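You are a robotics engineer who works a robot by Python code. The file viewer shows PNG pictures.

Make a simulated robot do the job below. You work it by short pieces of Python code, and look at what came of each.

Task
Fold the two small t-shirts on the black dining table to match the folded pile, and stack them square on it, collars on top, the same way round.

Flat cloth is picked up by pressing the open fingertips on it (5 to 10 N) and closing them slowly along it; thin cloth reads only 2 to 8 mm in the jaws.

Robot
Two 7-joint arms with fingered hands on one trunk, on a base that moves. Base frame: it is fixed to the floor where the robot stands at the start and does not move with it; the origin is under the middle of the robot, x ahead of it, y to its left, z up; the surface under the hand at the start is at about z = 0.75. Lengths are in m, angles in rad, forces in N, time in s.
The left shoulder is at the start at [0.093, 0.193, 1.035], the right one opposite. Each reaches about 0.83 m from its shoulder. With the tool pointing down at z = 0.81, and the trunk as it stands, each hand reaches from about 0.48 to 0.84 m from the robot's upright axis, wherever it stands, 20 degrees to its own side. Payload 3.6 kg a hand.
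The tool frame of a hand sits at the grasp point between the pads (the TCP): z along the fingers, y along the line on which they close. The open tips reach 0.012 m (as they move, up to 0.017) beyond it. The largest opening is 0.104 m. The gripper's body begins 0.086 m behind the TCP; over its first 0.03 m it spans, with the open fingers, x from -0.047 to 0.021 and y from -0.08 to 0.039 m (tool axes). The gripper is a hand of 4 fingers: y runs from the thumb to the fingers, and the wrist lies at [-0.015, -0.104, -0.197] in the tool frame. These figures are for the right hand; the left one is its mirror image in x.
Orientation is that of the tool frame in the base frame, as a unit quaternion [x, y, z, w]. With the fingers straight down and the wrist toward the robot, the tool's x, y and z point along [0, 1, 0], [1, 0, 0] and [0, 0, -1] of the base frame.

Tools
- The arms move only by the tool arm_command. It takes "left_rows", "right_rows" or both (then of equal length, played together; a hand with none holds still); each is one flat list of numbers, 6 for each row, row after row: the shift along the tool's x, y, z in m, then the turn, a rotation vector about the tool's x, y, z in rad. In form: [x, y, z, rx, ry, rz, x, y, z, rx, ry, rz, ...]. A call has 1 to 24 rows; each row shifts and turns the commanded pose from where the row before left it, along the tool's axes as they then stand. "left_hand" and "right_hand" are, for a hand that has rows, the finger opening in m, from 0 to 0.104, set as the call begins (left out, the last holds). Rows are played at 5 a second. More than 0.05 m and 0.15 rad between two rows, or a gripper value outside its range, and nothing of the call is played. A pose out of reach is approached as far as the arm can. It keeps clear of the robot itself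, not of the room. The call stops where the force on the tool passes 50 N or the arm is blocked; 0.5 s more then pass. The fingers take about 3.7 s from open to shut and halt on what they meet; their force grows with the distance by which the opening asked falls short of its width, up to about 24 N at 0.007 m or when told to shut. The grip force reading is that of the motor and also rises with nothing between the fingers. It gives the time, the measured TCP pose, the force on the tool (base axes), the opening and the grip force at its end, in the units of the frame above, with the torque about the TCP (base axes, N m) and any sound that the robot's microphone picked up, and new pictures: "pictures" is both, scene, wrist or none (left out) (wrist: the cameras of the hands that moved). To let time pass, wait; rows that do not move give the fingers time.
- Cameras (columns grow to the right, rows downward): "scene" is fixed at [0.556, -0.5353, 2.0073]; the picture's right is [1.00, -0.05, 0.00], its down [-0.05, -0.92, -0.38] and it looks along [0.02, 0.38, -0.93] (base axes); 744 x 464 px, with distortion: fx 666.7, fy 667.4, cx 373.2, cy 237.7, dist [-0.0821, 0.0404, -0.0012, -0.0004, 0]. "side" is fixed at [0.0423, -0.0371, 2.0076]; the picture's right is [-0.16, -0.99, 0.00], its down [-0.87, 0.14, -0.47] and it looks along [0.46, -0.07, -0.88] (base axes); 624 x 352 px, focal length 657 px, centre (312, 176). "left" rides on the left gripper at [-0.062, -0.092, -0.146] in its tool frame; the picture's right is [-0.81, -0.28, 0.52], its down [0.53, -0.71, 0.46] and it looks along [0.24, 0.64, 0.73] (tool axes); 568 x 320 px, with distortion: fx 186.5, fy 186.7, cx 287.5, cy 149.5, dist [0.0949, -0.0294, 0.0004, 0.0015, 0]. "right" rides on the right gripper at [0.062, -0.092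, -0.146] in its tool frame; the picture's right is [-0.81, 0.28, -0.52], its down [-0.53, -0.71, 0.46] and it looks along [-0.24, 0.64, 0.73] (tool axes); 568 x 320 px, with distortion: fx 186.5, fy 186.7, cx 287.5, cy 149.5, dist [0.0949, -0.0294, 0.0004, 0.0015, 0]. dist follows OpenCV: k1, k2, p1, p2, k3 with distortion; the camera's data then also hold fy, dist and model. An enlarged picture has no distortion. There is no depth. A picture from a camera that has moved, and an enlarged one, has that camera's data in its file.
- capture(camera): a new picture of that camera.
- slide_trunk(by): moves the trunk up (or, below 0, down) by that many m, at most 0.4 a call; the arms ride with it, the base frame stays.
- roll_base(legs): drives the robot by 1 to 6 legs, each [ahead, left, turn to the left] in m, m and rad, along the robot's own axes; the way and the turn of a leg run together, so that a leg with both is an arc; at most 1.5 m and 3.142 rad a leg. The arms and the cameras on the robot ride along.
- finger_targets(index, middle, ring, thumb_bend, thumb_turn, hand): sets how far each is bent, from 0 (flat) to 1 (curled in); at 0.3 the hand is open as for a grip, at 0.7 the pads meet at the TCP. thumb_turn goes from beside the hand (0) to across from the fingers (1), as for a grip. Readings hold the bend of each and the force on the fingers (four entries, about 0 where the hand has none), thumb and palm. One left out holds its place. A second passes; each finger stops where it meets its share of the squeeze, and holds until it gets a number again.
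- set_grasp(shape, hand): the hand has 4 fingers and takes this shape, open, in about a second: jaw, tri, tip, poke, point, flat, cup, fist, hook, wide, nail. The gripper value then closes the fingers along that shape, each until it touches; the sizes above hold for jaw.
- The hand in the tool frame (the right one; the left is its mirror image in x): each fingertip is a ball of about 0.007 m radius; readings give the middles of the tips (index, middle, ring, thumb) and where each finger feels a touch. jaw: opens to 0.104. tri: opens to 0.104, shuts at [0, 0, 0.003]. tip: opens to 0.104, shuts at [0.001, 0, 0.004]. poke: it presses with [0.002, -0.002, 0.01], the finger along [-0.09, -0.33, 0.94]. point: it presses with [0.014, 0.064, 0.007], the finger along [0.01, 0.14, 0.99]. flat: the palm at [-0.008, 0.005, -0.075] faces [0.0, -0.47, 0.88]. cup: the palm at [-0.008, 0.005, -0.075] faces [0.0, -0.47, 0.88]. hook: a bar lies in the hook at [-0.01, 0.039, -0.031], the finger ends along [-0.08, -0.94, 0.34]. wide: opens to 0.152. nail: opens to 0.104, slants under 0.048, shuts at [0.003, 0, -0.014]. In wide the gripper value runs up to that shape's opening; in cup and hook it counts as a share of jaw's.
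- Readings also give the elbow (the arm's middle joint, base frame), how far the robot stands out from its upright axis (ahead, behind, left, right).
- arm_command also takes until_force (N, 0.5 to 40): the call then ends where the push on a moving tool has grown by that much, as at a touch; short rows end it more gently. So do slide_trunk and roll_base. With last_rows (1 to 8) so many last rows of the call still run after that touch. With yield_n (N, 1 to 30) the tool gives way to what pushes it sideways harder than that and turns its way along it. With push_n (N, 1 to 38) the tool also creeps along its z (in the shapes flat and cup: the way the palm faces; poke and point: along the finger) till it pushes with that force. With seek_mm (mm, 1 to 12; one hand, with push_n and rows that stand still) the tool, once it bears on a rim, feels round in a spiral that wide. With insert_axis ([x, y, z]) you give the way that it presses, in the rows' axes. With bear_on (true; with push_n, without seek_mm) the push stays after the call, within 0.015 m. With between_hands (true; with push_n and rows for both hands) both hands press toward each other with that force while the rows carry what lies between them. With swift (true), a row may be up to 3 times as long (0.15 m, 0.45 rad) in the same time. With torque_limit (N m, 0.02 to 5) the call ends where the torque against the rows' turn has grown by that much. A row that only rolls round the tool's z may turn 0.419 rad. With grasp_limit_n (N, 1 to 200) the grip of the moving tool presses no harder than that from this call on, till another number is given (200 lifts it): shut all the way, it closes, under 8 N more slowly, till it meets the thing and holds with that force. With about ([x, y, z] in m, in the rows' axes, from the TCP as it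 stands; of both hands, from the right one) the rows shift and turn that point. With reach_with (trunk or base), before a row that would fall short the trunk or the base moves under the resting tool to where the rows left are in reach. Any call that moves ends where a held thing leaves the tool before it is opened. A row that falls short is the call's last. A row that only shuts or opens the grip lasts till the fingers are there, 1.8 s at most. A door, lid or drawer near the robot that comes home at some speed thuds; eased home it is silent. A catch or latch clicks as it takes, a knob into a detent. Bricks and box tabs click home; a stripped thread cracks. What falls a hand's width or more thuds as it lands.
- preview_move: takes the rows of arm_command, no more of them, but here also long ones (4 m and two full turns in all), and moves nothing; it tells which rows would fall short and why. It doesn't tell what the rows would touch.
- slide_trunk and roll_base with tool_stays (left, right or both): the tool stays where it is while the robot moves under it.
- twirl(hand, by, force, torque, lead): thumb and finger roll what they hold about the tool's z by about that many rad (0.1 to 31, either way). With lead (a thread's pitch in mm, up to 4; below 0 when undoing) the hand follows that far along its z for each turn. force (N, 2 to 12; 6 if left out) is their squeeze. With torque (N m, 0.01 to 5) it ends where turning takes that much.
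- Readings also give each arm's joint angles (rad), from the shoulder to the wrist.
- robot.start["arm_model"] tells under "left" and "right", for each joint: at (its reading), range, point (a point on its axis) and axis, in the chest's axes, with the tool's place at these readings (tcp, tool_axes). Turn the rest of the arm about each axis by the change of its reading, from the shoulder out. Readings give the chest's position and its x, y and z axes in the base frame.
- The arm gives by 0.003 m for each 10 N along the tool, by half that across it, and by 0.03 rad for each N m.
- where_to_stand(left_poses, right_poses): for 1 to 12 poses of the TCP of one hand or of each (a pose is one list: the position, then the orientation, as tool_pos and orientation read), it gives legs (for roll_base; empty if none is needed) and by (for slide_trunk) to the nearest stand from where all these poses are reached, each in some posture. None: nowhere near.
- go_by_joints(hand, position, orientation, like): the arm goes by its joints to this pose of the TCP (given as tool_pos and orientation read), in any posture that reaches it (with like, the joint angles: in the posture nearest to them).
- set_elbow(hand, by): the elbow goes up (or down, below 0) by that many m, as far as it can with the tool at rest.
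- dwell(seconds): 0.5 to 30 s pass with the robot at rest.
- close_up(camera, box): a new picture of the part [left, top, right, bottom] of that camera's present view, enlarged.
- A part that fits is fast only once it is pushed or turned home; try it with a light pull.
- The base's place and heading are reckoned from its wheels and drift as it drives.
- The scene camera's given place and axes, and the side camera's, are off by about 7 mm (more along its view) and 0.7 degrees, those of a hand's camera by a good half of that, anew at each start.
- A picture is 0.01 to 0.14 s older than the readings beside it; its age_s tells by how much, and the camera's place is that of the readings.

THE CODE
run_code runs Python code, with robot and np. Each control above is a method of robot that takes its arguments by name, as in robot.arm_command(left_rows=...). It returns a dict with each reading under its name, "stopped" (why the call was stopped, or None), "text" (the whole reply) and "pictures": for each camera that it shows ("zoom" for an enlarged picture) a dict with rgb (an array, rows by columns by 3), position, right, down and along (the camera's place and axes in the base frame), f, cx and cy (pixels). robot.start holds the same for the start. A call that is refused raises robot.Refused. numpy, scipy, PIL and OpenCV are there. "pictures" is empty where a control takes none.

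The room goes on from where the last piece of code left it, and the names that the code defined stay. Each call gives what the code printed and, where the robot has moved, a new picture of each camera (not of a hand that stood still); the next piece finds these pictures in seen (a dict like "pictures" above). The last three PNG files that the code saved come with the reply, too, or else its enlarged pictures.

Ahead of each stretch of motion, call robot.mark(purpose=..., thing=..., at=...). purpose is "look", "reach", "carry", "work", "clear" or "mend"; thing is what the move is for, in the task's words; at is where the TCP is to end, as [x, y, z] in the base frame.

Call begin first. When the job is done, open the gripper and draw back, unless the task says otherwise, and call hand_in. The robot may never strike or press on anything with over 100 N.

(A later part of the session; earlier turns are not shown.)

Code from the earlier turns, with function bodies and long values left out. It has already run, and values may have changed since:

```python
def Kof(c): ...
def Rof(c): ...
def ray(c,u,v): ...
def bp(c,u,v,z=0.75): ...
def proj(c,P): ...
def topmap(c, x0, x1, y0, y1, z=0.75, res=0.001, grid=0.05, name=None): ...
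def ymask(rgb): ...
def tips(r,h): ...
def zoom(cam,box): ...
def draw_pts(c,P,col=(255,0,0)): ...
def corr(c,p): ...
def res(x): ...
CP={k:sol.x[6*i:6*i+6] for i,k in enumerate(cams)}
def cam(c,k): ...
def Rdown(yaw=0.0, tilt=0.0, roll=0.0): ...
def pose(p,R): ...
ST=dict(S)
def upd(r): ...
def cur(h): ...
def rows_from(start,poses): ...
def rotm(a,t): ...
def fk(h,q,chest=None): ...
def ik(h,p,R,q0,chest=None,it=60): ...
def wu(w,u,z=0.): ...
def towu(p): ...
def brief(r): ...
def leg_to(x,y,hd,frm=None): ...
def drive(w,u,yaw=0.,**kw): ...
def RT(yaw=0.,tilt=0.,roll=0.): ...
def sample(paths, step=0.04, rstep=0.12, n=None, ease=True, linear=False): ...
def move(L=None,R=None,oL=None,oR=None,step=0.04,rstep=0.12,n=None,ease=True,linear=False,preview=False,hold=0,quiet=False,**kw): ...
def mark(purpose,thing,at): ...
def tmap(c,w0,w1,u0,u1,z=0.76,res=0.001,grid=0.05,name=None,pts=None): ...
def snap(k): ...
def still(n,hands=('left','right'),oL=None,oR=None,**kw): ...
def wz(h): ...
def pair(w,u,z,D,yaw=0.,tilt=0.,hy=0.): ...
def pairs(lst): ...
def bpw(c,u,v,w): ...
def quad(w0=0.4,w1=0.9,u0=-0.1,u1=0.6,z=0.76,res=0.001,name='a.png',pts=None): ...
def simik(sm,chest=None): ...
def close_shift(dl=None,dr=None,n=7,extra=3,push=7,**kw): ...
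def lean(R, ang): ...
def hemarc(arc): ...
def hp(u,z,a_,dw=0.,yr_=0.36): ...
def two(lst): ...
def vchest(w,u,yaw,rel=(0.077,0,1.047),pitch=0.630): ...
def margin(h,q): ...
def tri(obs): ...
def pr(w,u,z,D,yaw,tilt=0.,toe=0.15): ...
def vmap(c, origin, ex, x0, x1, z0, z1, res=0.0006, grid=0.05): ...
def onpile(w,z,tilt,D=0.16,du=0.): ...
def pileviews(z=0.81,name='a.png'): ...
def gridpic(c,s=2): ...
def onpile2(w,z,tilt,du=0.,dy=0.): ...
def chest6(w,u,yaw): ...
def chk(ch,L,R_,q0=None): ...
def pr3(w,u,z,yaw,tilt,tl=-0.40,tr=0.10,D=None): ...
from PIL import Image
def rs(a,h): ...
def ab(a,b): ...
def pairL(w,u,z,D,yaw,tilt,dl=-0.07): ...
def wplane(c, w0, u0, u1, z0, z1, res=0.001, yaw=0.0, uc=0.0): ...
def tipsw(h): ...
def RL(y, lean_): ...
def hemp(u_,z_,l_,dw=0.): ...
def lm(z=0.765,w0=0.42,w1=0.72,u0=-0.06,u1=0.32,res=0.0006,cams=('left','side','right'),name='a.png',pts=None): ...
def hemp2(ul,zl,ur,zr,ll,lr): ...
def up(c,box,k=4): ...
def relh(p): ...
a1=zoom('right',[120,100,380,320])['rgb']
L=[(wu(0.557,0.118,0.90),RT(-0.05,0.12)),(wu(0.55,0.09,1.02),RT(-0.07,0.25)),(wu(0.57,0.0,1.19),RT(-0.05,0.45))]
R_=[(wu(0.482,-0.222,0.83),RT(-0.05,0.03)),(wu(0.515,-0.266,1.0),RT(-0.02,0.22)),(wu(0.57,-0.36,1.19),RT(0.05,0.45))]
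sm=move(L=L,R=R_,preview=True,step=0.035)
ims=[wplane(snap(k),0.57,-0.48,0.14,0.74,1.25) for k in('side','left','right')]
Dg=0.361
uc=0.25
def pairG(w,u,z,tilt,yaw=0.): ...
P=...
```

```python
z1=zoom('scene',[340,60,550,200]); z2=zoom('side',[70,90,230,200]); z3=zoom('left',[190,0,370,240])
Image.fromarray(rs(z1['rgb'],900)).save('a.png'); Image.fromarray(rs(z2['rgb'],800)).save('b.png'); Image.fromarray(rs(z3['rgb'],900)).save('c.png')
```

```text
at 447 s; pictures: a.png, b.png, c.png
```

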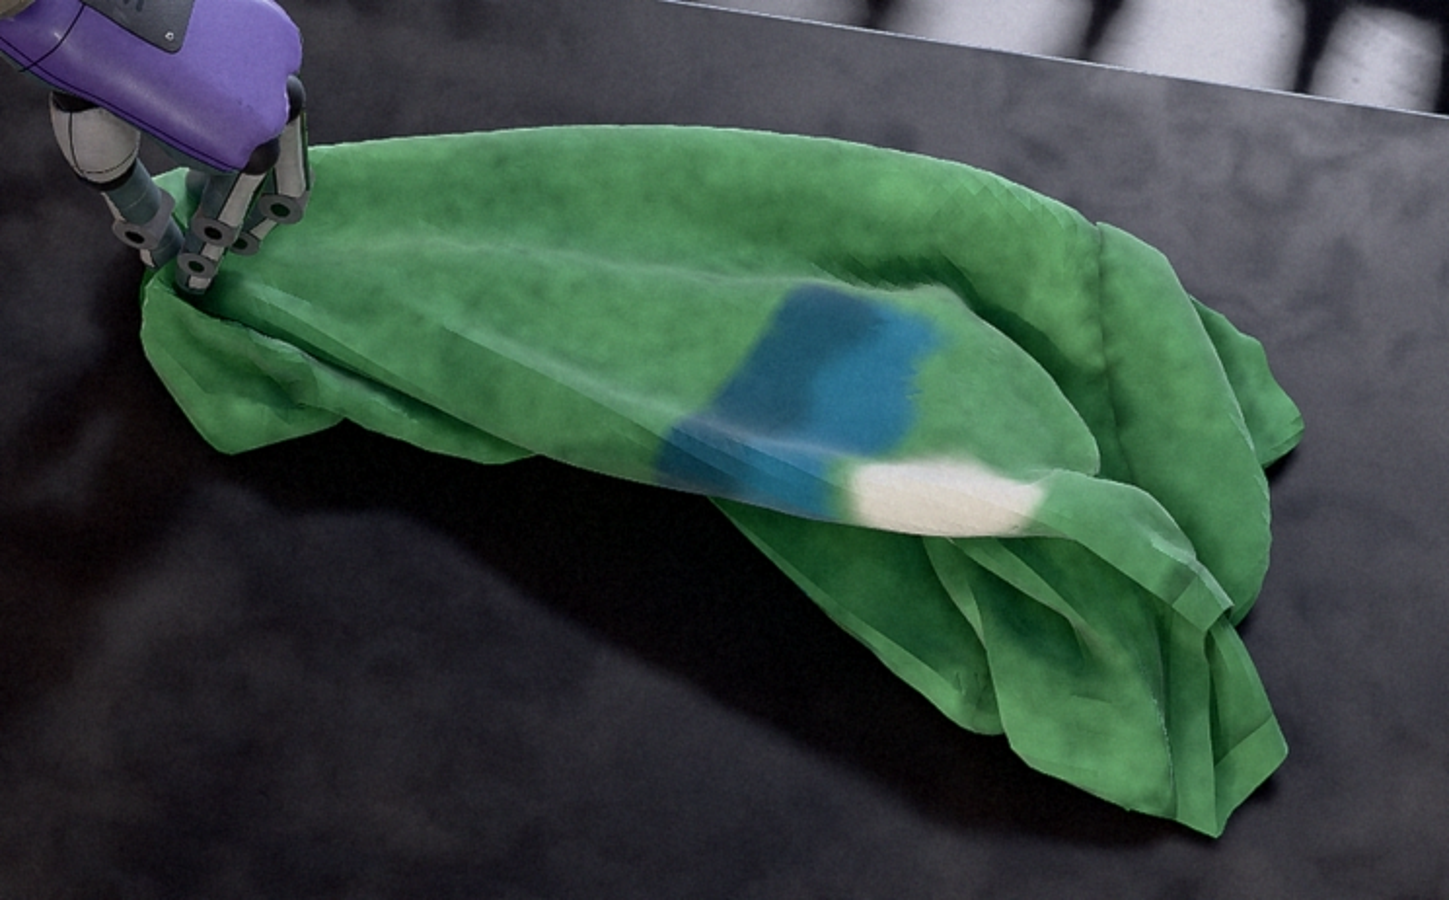

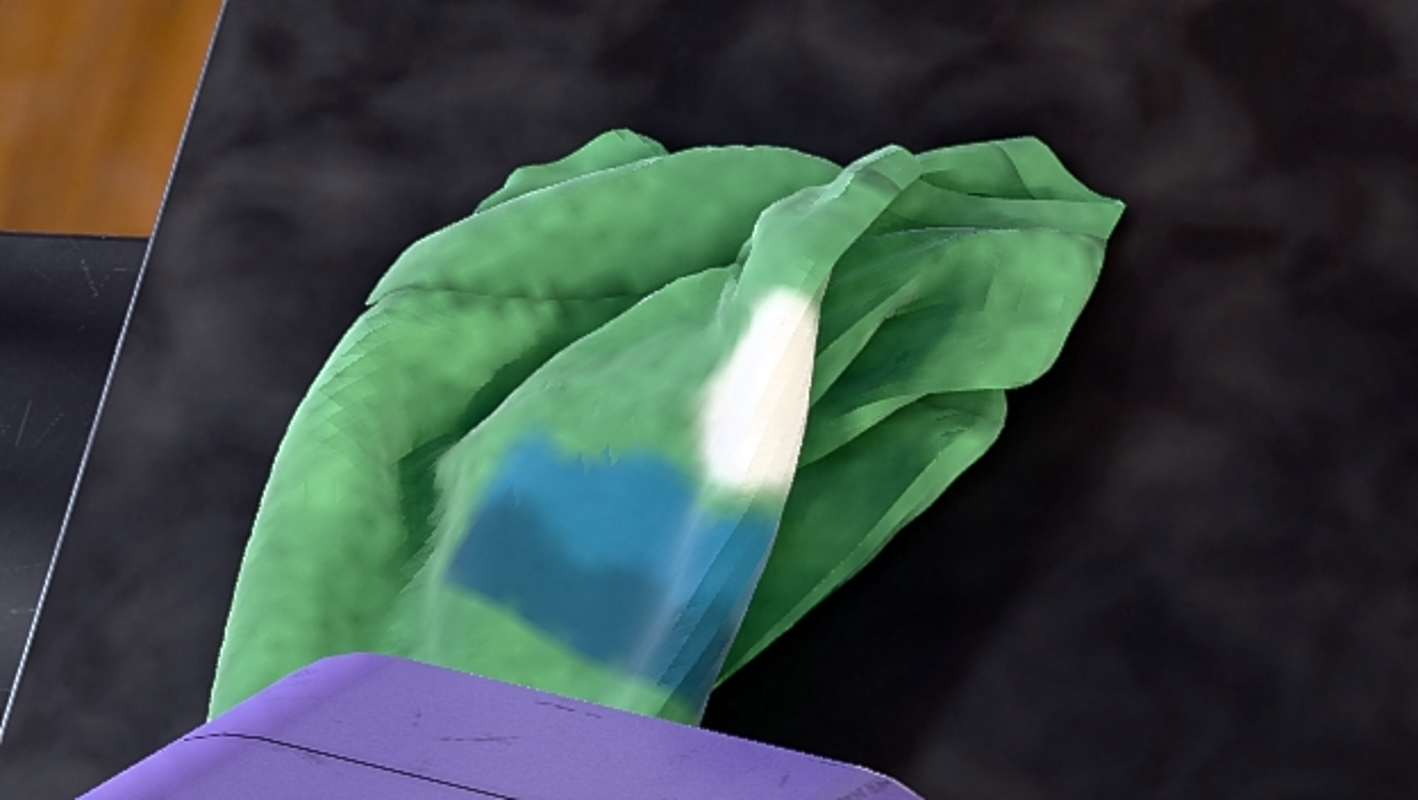

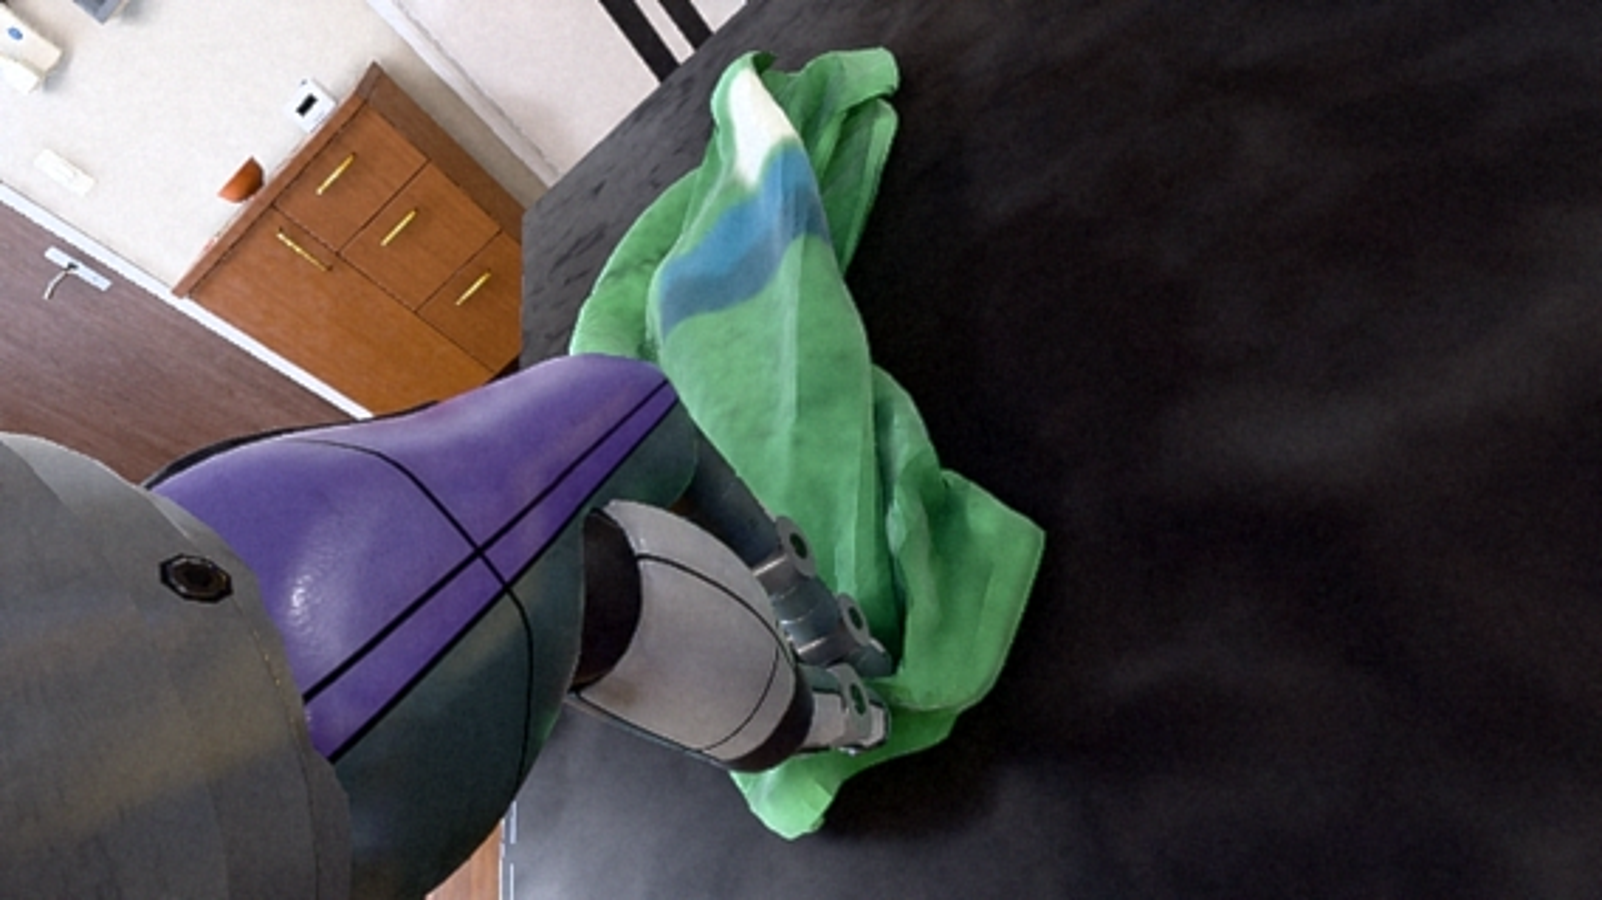

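```python
cl=snap('left'); cs=snap('scene'); cd=snap('side')
c1=cam(z1,'scene') if False else None
def zpt(z,uv,H):  # pixel of the resized zoom -> pixel of the zoom
    k=z['rgb'].shape[0]/H; return (uv[0]*k,uv[1]*k)
Z1=corr(z1,CP['scene']); Z2=corr(z2,CP['side'])
for nm,a,b in(('tip',(1217,835),(1125,205)),('ribcorner',(1287,750),(1033,138)),('shoulderlow',(1012,750),(1020,387)),('neckridge',(1230,610),(915,158)),('sleeveend',(995,735),(1005,415)),('Larmpit',(1097,223),(370,303))):
    try: print(nm,*tri([(Z1,zpt(z1,a,900)),(Z2,zpt(z2,b,800))]))
    except Exception as e: print(nm,e)
Image.fromarray(np.hstack([tmap(c_,0.68,0.92,0.22,0.46,z=0.78,res=0.0004) for c_ in(cd,cs)])).save('a.png')
ch=chest6(0.06,0.235,0)
print(chk(ch,[],[(wu(0.80,0.31,0.77),RT(y_)) for y_ in(0.3,0.6,1.0,1.3)]))
```

```text
tip [0.8498 0.2827 0.7566] [1.9 1.5]
ribcorner [0.8681 0.314  0.7635] [2.6 2.1]
shoulderlow [0.7805 0.303  0.7569] [0.2 0.4]
neckridge [0.8387 0.3418 0.7954] [6.  5.3]
sleeveend [0.7739 0.3084 0.7525] [2.2 1.8]
Larmpit [0.7829 0.5001 0.7764] [1.  0.8]
['left', 'right X0.018 X0.025 X0.048 X0.074']
at 447 s; pictures: a.png
```

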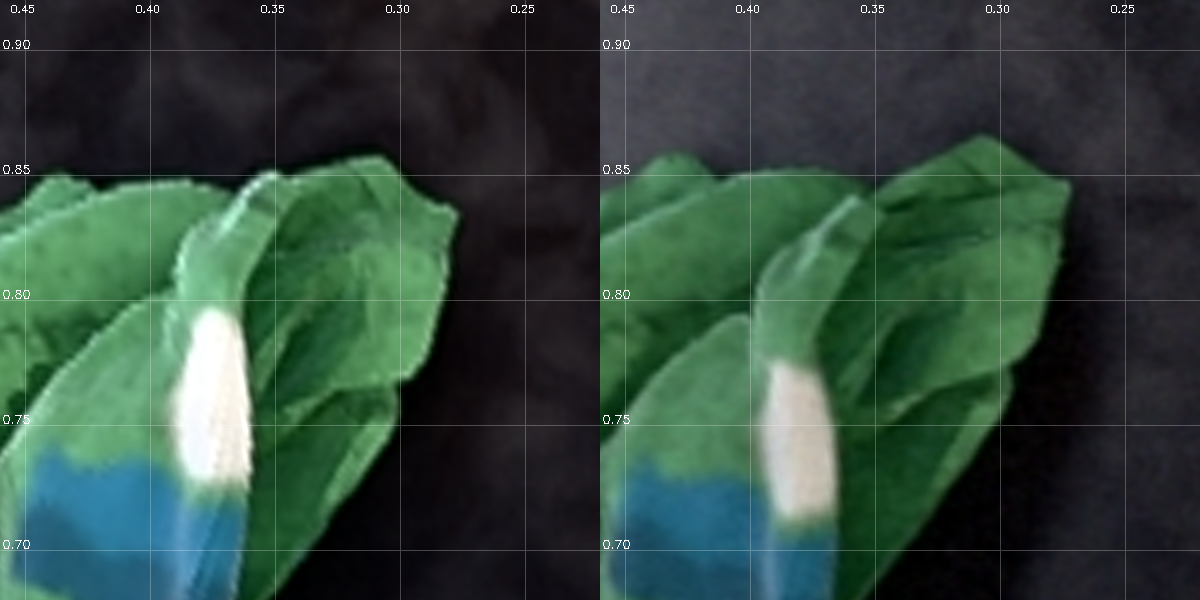

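```python
for st in ((0.13,0.12,20),(0.14,0.10,25),(0.13,0.05,30),(0.12,0.15,15)):
    ch=chest6(st[0],st[1],np.radians(st[2]))
    print(st,chk(ch,[(wu(0.505,0.385,z_),RT(y_)) for z_,y_ in((0.765,0.3),(0.765,0.7),(0.9,0.6))],[(wu(0.805,0.31,0.765),RT(y_)) for y_ in(0.4,0.7,1.0)]))
mark('mend','green t-shirt',wu(0.50,0.45,0.88))
r=move(L=[(wu(0.478,0.43,0.779),RT(-0.05,0.0))],R=[(wu(0.50,0.06,0.82),RT(0.1,0.03))],oL=0.04,oR=0.042,n=6,ease=False,quiet=True)
r=move(L=[(wu(0.48,0.435,0.83),RT(-0.05)),(wu(0.52,0.47,0.88),RT(0.0))],R=[(wu(0.55,0.06,0.86),RT(0.2)),(wu(0.62,0.07,0.89),RT(0.3))])
Image.fromarray(rs(zoom('left',[250,60,480,300])['rgb'],800)).save('a.png')
lm(z=0.768,w0=0.40,w1=0.90,u0=0.22,u1=0.58,res=0.0006,cams=('left','scene','right'),name='b.png')
```

```text
(0.13, 0.12, 20) ['left 0.19 0.23 0.10', 'right 0.70 0.73 0.71']
(0.14, 0.1, 25) ['left 0.23 0.26 0.13', 'right 0.80 0.84 0.83']
(0.13, 0.05, 30) ['left 0.38 0.39 0.28', 'right 0.76 0.80 0.79']
(0.12, 0.15, 15) ['left 0.15 0.20 0.07', 'right 0.62 0.65 0.61']
stopped: None | t 449.9 | base [0.1143, 0.2102, -0.253] | chest [0.1777, 0.1958, 1.1047]
  left wu [0.5203 0.4699] z 0.8805 yawT -0.00 F [0.3, -0.2, 0.1] open 0.0409 grip 0.1 ff [0.1, 0.1, 0.0, 0.0, 0.0, 0.1] q [2.1, 1.33, -1.58, 2.37, 0.94, -1.24, 1.16]
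  right wu [0.6194 0.0704] z 0.8905 yawT 0.30 F [0.2, 0.3, 0.0] open 0.0409 grip 0.0 ff [0.1, 0.0, 0.0, 0.1, 0.0, 0.0] q [1.9, 0.94, -1.28, 1.96, 1.05, -1.21, 0.73]
at 450 s; pictures: scene, right, left, side, a.png, b.png
```

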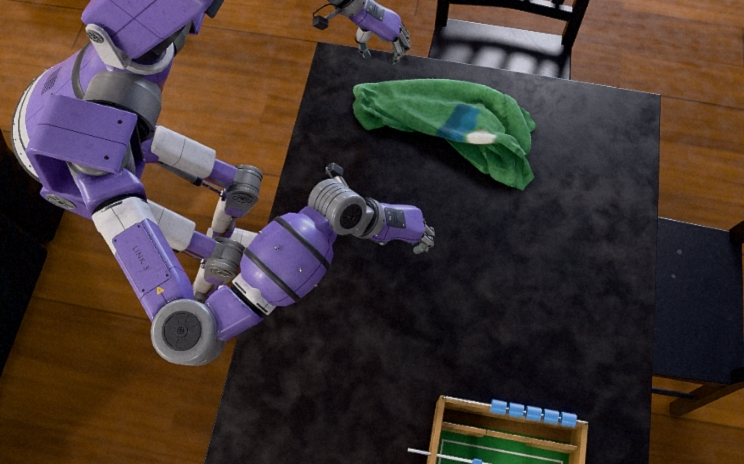

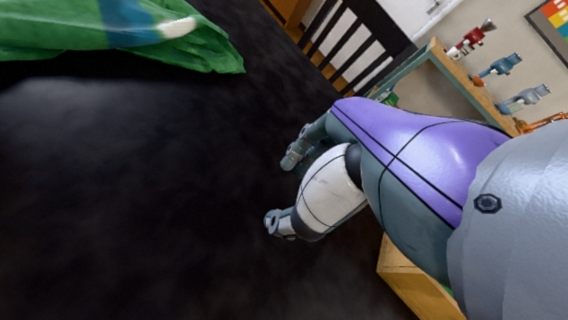

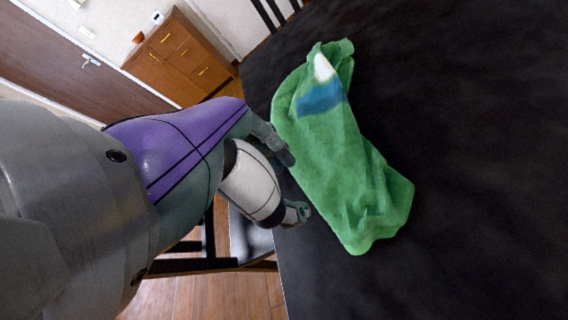

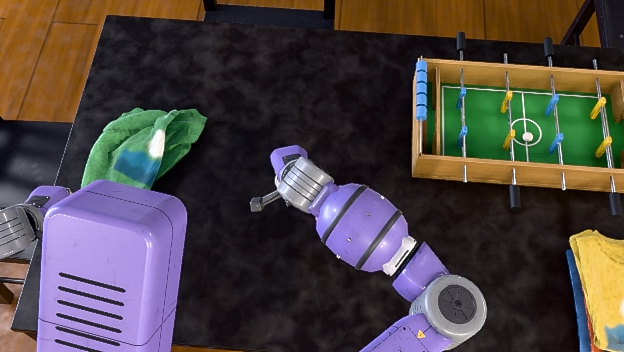

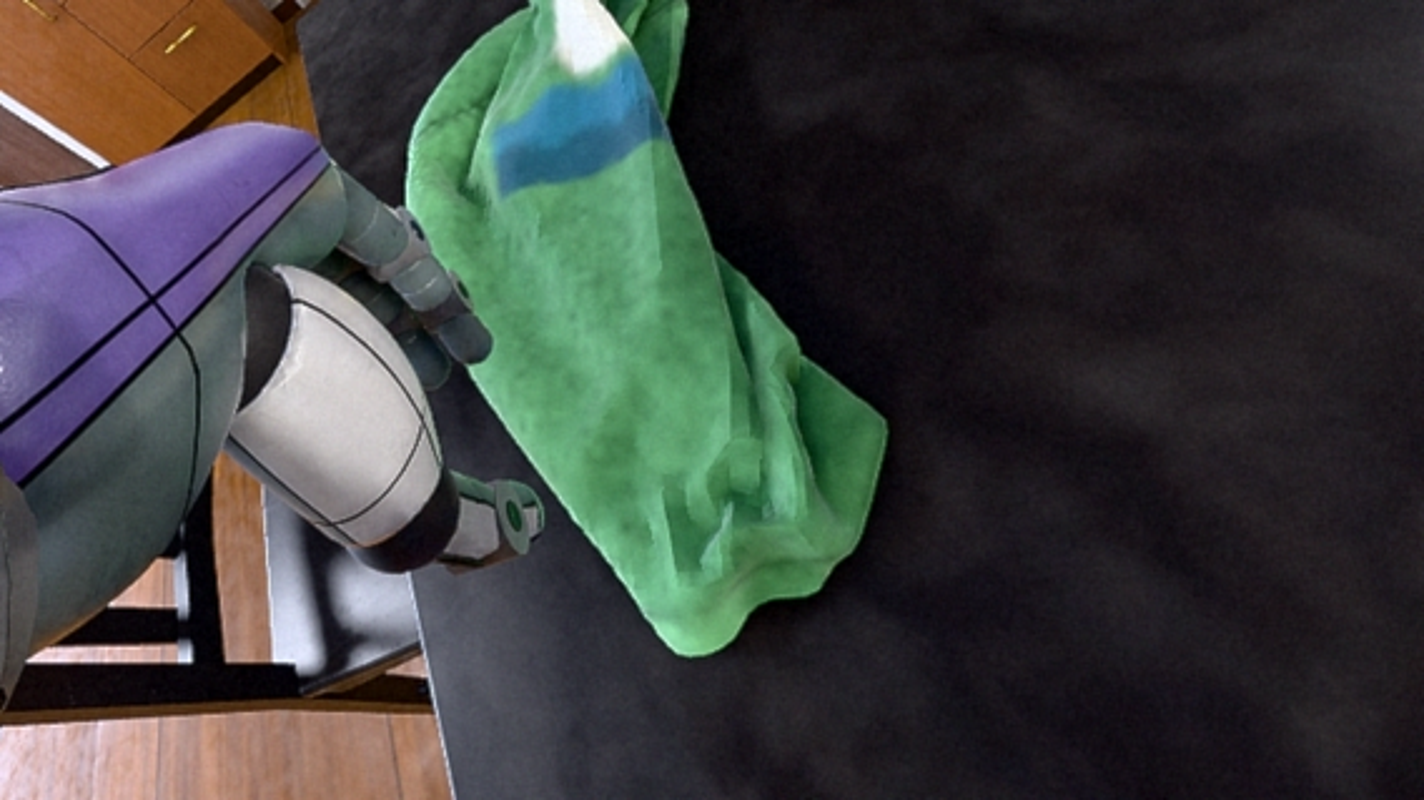

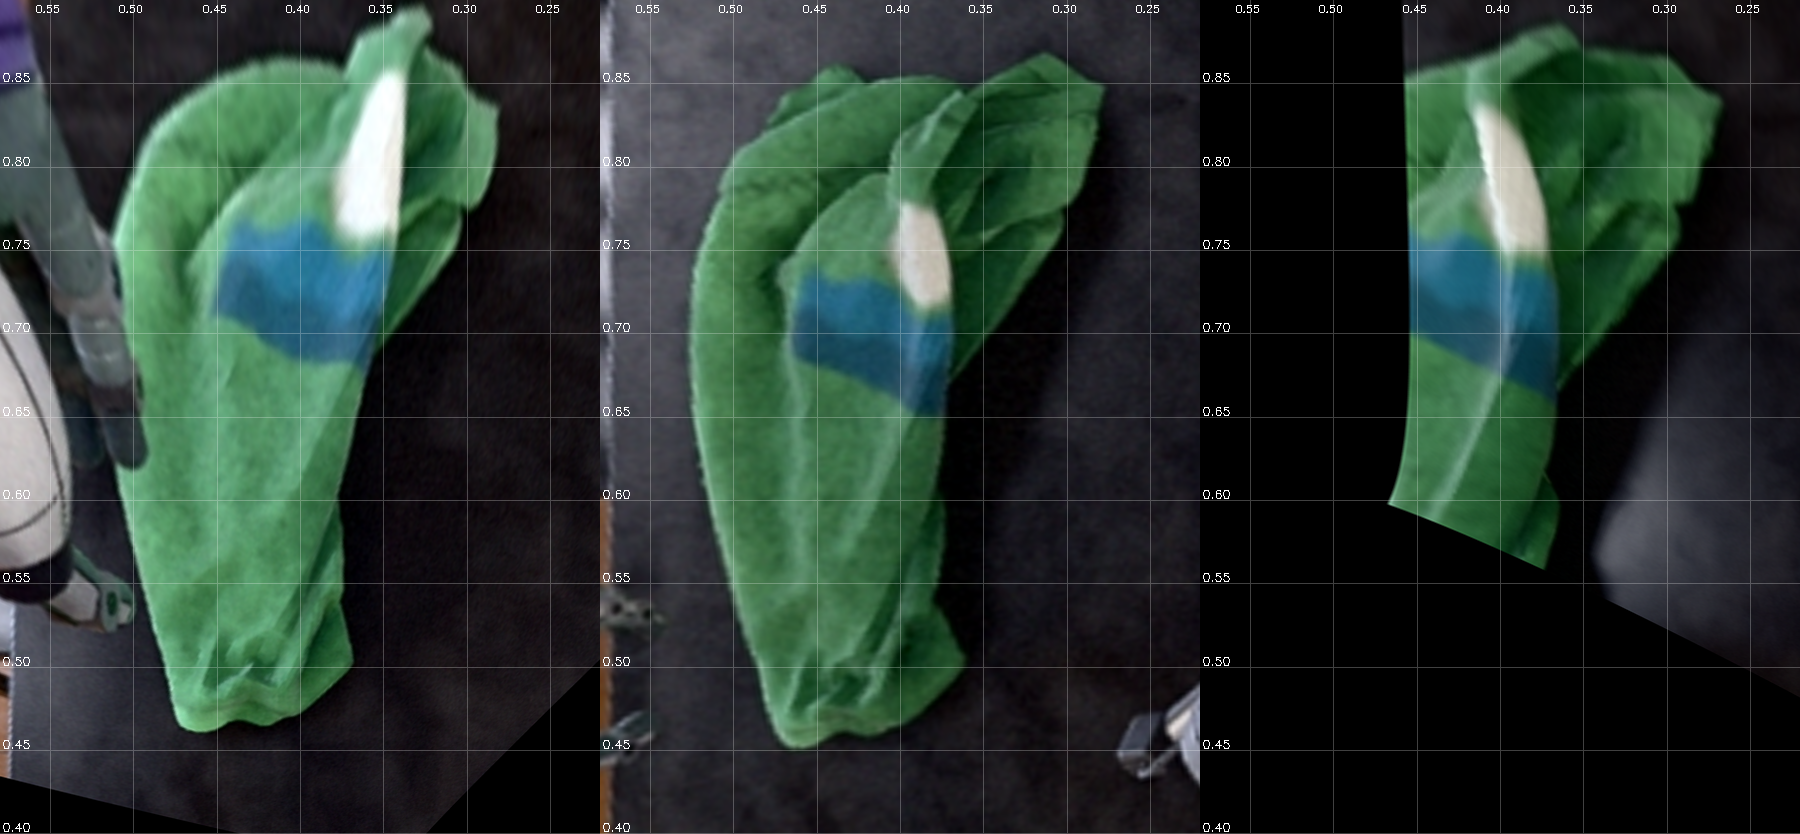

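```python
pH=np.array([0.510,0.396]); pS=np.array([0.811,0.317])
mark('mend','green t-shirt',wu(*pS,0.765))
drive(0.13,0.05,np.radians(30))
L=[(wu(0.47,0.43,0.86),RT(0.6)),(wu(*pH,0.815),RT(0.7))]
R_=[(wu(0.76,0.26,0.87),RT(0.7)),(wu(*pS,0.815),RT(0.6))]
move(L=L,R=R_,preview=True)
r=move(L=L,R=R_,oL=0.04,oR=0.04)
print(tipsw('left'),tipsw('right'))
a=tmap(snap('left'),0.42,0.62,0.30,0.50,z=0.765,res=0.0004,pts=[towu(t) for t in tips(ST,'left')])
b=tmap(snap('right'),0.70,0.90,0.22,0.42,z=0.762,res=0.0004,pts=[towu(t) for t in tips(ST,'right')])
Image.fromarray(np.hstack([a,b])).save('a.png')
```

```text
stopped: None | t 452.3 | base [0.1353, 0.0265, 0.275] | chest [0.2009, 0.0456, 1.1047]
  left wu [0.4062 0.4952] z 0.8799 yawT 0.52 F [0.4, -0.2, 0.0] open 0.0409 grip 0.1 ff [0.0, 0.1, 0.1, 0.1, 0.1, 0.0] q [2.1, 1.33, -1.58, 2.38, 0.94, -1.24, 1.16]
  right wu [0.6926 0.1997] z 0.8905 yawT 0.83 F [-0.2, 0.3, 0.1] open 0.0409 grip 0.0 ff [0.0, 0.1, 0.0, 0.0, 0.0, 0.0] q [1.9, 0.94, -1.28, 1.96, 1.05, -1.21, 0.74]
N 6 ['every row is in reach']
stopped: None | t 454.6 | base [0.1354, 0.0262, 0.275] | chest [0.2012, 0.0449, 1.104]
  left wu [0.5099 0.3965] z 0.8158 yawT 0.70 F [-0.2, -0.1, 0.4] open 0.0409 grip 0.0 ff [0.0, 0.0, 0.0, 0.1, 0.0, 0.0] q [1.96, 0.74, -1.65, 2.16, 0.7, -1.53, 1.66]
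  right wu [0.8112 0.316 ] z 0.815 yawT 0.60 F [0.1, 0.5, 0.1] open 0.0392 grip 0.0 ff [0.1, 0.0, 0.0, 0.1, 0.1, 0.0] q [1.89, 0.41, -1.35, 1.08, 0.92, -1.03, 0.67]
[[0.534, 0.409, 0.812], [0.524, 0.422, 0.811], [0.514, 0.435, 0.815], [0.488, 0.379, 0.812]] [[0.831, 0.336, 0.811], [0.84, 0.322, 0.811], [0.85, 0.309, 0.815], [0.789, 0.301, 0.812]]
Traceback (most recent call last):
  File "code138", line 11, in <module>
    Image.fromarray(np.hstack([a,b])).save('a.png')
                    ~~~~~~~~~^^^^^^^
ValueError: all the input array dimensions except for the concatenation axis must match exactly, but along dimension 0, the array at index 0 has size 500 and the array at index 1 has size 501
at 455 s; pictures: scene, right, left, side
```

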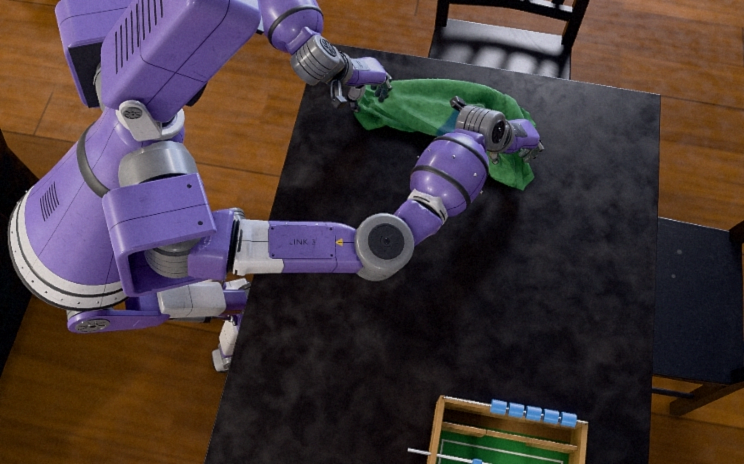

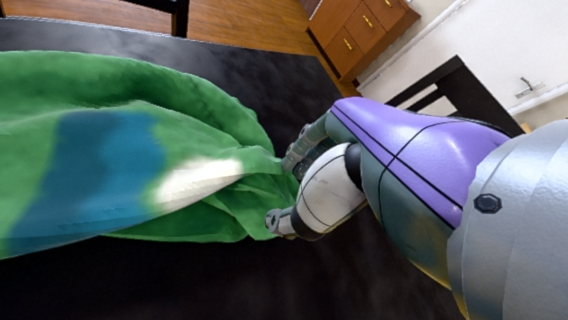

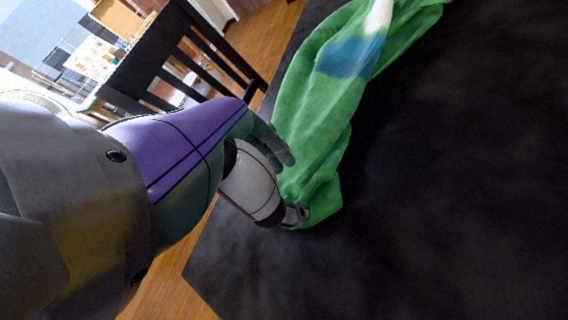

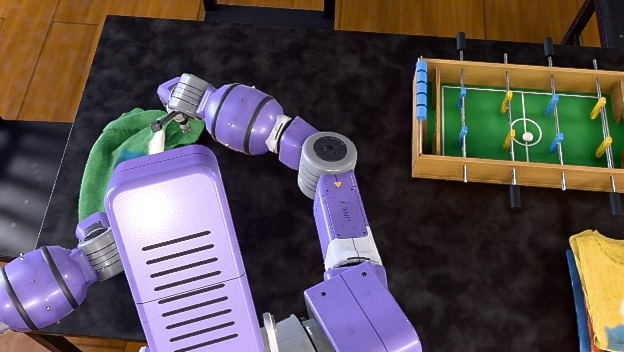

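```python
def hs(ims,name='a.png'):
    H=min(i.shape[0] for i in ims); Image.fromarray(np.hstack([i[:H] for i in ims])).save(name)
hs([a,b])
```

```text
at 455 s; pictures: a.png
```

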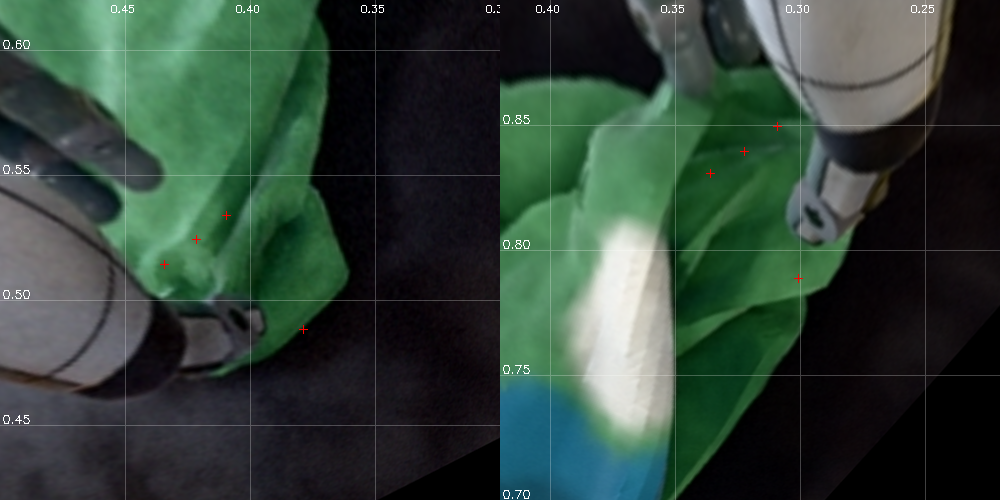

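```python
pH=np.array([0.516,0.398]); pS=np.array([0.814,0.315])
r=move(L=[(wu(*pH,0.783),RT(0.7))],R=[(wu(*pS,0.777),RT(0.6))],step=0.02,quiet=True)
still(7,push_n=7)
still(3,oL=0,oR=0,push_n=7)
print(ST['left_fingertips'],ST['right_fingertips'])
hs([rs(wz('left'),500),rs(wz('right'),500)])
```

```text
stopped: None | t 457.6 | base [0.1354, 0.0262, 0.275] | chest [0.2004, 0.0447, 1.104]
  left wu [0.5167 0.3976] z 0.769 yawT 0.70 F [0.3, -1.2, 5.2] open 0.0403 grip 0.1 ff [0.0, 0.0, 0.0, 0.0, 0.1, 0.1] q [1.86, 0.71, -1.69, 2.08, 0.57, -1.46, 1.68]
  right wu [0.8147 0.3159] z 0.7687 yawT 0.60 F [0.5, 0.2, 5.5] open 0.0388 grip 0.2 ff [0.0, 0.1, 0.0, 0.0, 0.1, 0.1] q [1.81, 0.38, -1.34, 1.0, 0.87, -0.93, 0.67]
stopped: None | t 460.6 | base [0.1354, 0.0262, 0.275] | chest [0.2003, 0.0445, 1.104]
  left wu [0.5174 0.3985] z 0.768 yawT 0.70 F [1.1, 0.3, 7.0] open 0.0 grip 24.0 ff [0.1, 0.0, 0.0, 0.1, 0.0, 0.0] q [1.86, 0.71, -1.69, 2.08, 0.57, -1.46, 1.68]
  right wu [0.815  0.3152] z 0.7684 yawT 0.59 F [-0.1, -1.4, 7.0] open 0.0024 grip 24.3 ff [0.1, 0.1, 0.1, 0.0, 0.0, 0.0] q [1.81, 0.37, -1.34, 0.99, 0.87, -0.93, 0.67]
[[-0.0069, 0.0061, 0.0044], [0.0104, 0.0043, 0.0039], [0.0271, -0.0005, -0.0005], [-0.0005, -0.0078, 0.0046]] [[0.006, 0.0112, 0.0031], [-0.0067, 0.0069, 0.006], [-0.0278, 0.004, 0.0], [0.002, -0.0087, 0.0021]]
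at 461 s; pictures: scene, right, left, side, a.png
```

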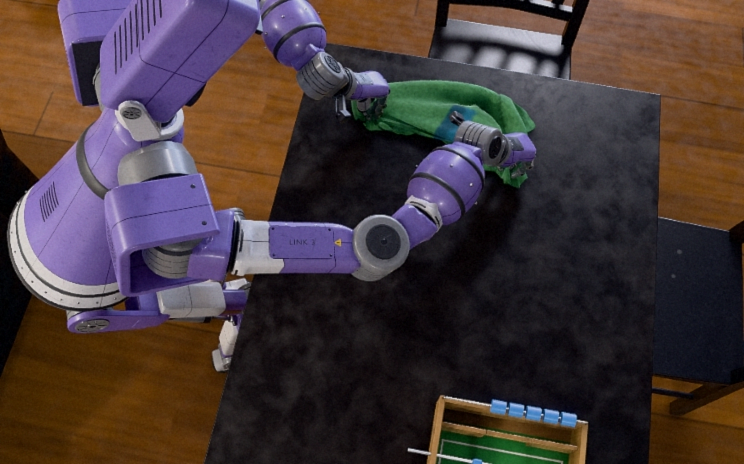

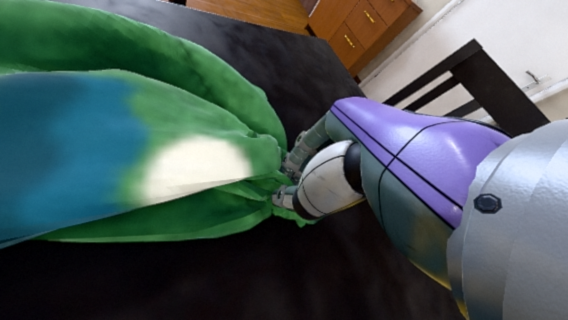

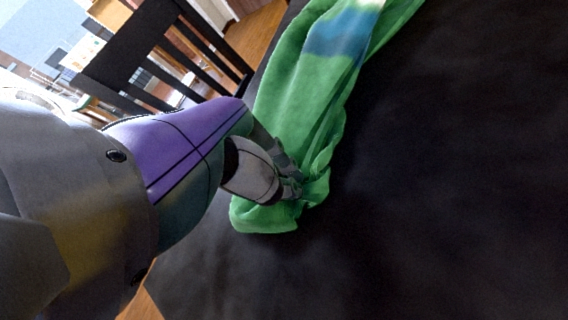

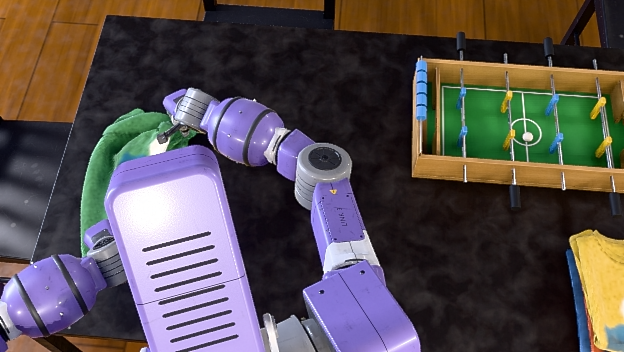

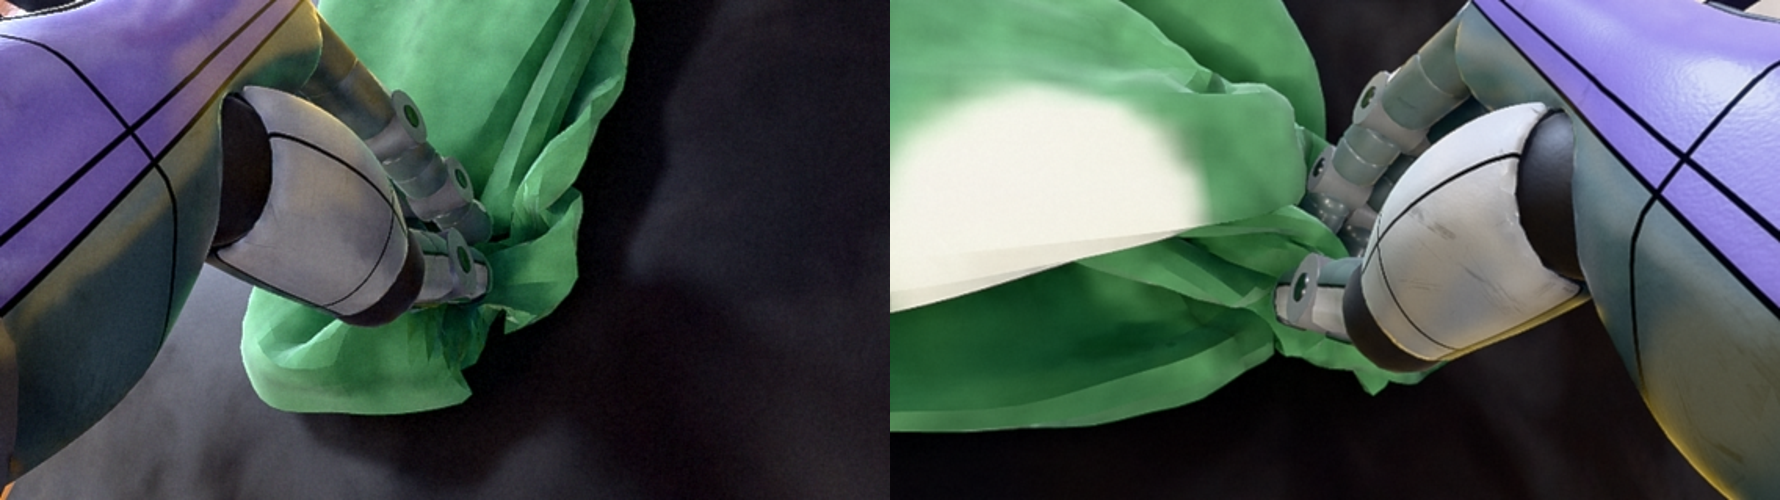

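```python
def pg(w,u,z,D,yaw,tilt,dl=0.,dr=0.):
    a,b=pair(w,u,z,D,yaw,tilt); return (a[0],RT(yaw+dl,tilt)),(b[0],RT(yaw+dr,tilt))
P=two([pg(0.666,0.357,0.81,0.309,1.298,0.0,-0.6,-0.7),pg(0.67,0.355,0.93,0.315,1.2,0.1,-0.52,-0.58),pg(0.675,0.35,1.08,0.325,0.85,0.3,-0.3,-0.28),pg(0.675,0.35,1.19,0.33,0.52,0.45,-0.05,0.05)])
move(**P,preview=True)
mark('mend','green t-shirt',wu(0.675,0.35,1.19))
r=move(**P,step=0.035)
def hangviews(cams=('side','left','right'),half=0.31,name='a.png',z0=0.74,z1=1.25,dw=0.):
    pl,pr_=cur('left')[0],cur('right')[0]; m=(pl+pr_)/2; d=pl-pr_; d[2]=0; d/=np.linalg.norm(d); f=np.array([d[1],-d[0],0])
    hs([vmap(snap(k),m+f*dw,d,-half,half,z0,z1,res=0.001) for k in cams],name)
hangviews()
```

```text
N 13 ['every row is in reach']
stopped: None | t 464.2 | base [0.1354, 0.0262, 0.275] | chest [0.2011, 0.045, 1.1046]
  left wu [0.5944 0.4935] z 1.1857 yawT 0.47 F [-0.2, -0.6, -0.2] open 0.0 grip 23.9 ff [0.1, 0.0, 0.0, 0.0, 0.1, 0.0] q [2.46, 0.76, -1.24, 1.77, 1.01, -1.42, 0.93]
  right wu [0.7586 0.2078] z 1.1875 yawT 0.57 F [-0.1, 0.5, -0.5] open 0.0021 grip 23.9 ff [0.0, 0.0, 0.0, 0.0, 0.0, 0.0] q [2.33, 0.8, -1.04, 1.76, 0.99, -1.46, 0.79]
at 465 s; pictures: scene, right, left, side, a.png
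```

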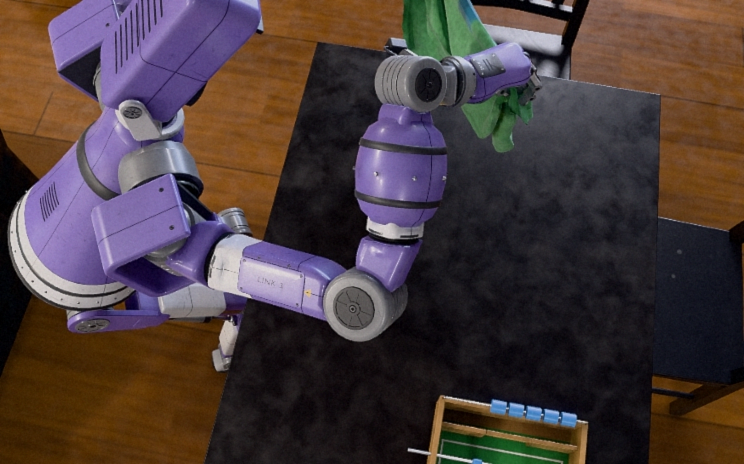

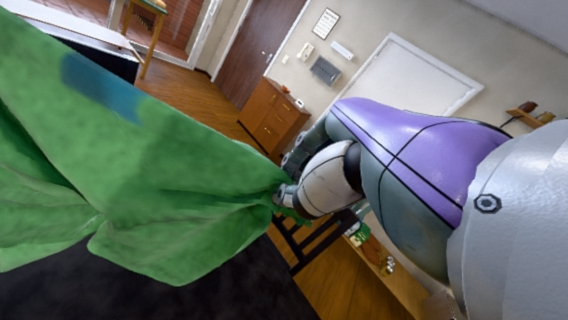

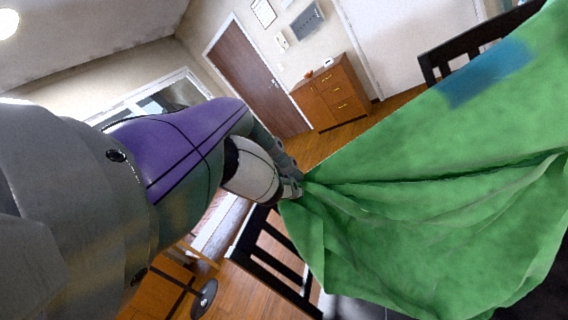

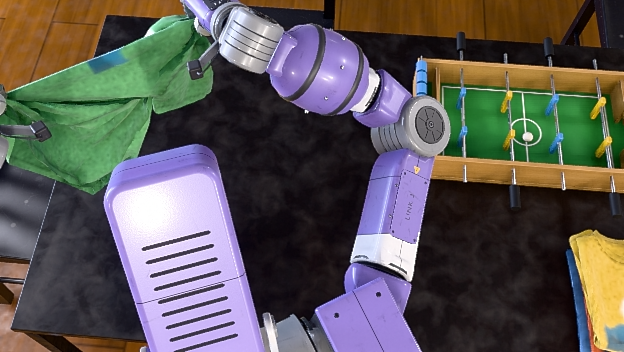

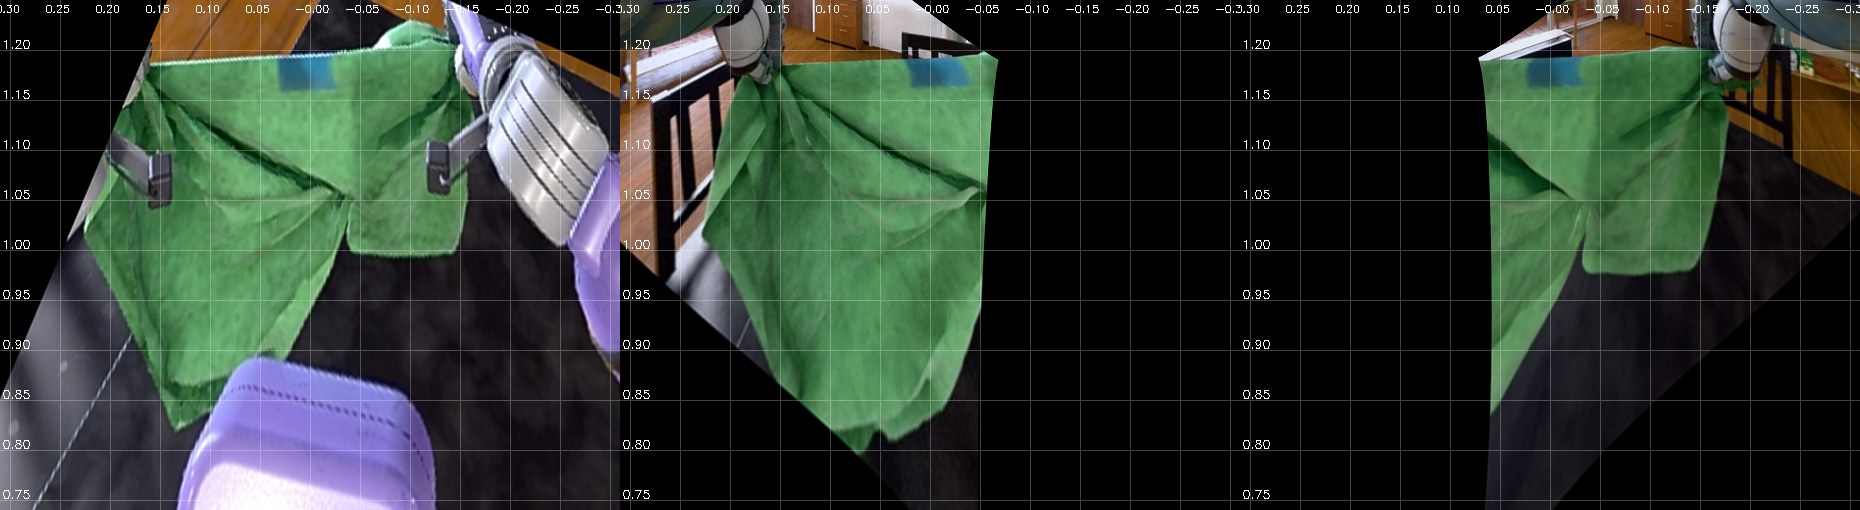

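```python
Image.fromarray(rs(zoom('side',[0,0,240,200])['rgb'],950)).save('a.png')
Image.fromarray(rs(zoom('left',[270,90,568,320])['rgb'],850)).save('b.png')
Image.fromarray(rs(zoom('scene',[380,0,560,170])['rgb'],800)).save('c.png')
```

```text
at 465 s; pictures: a.png, b.png, c.png
```

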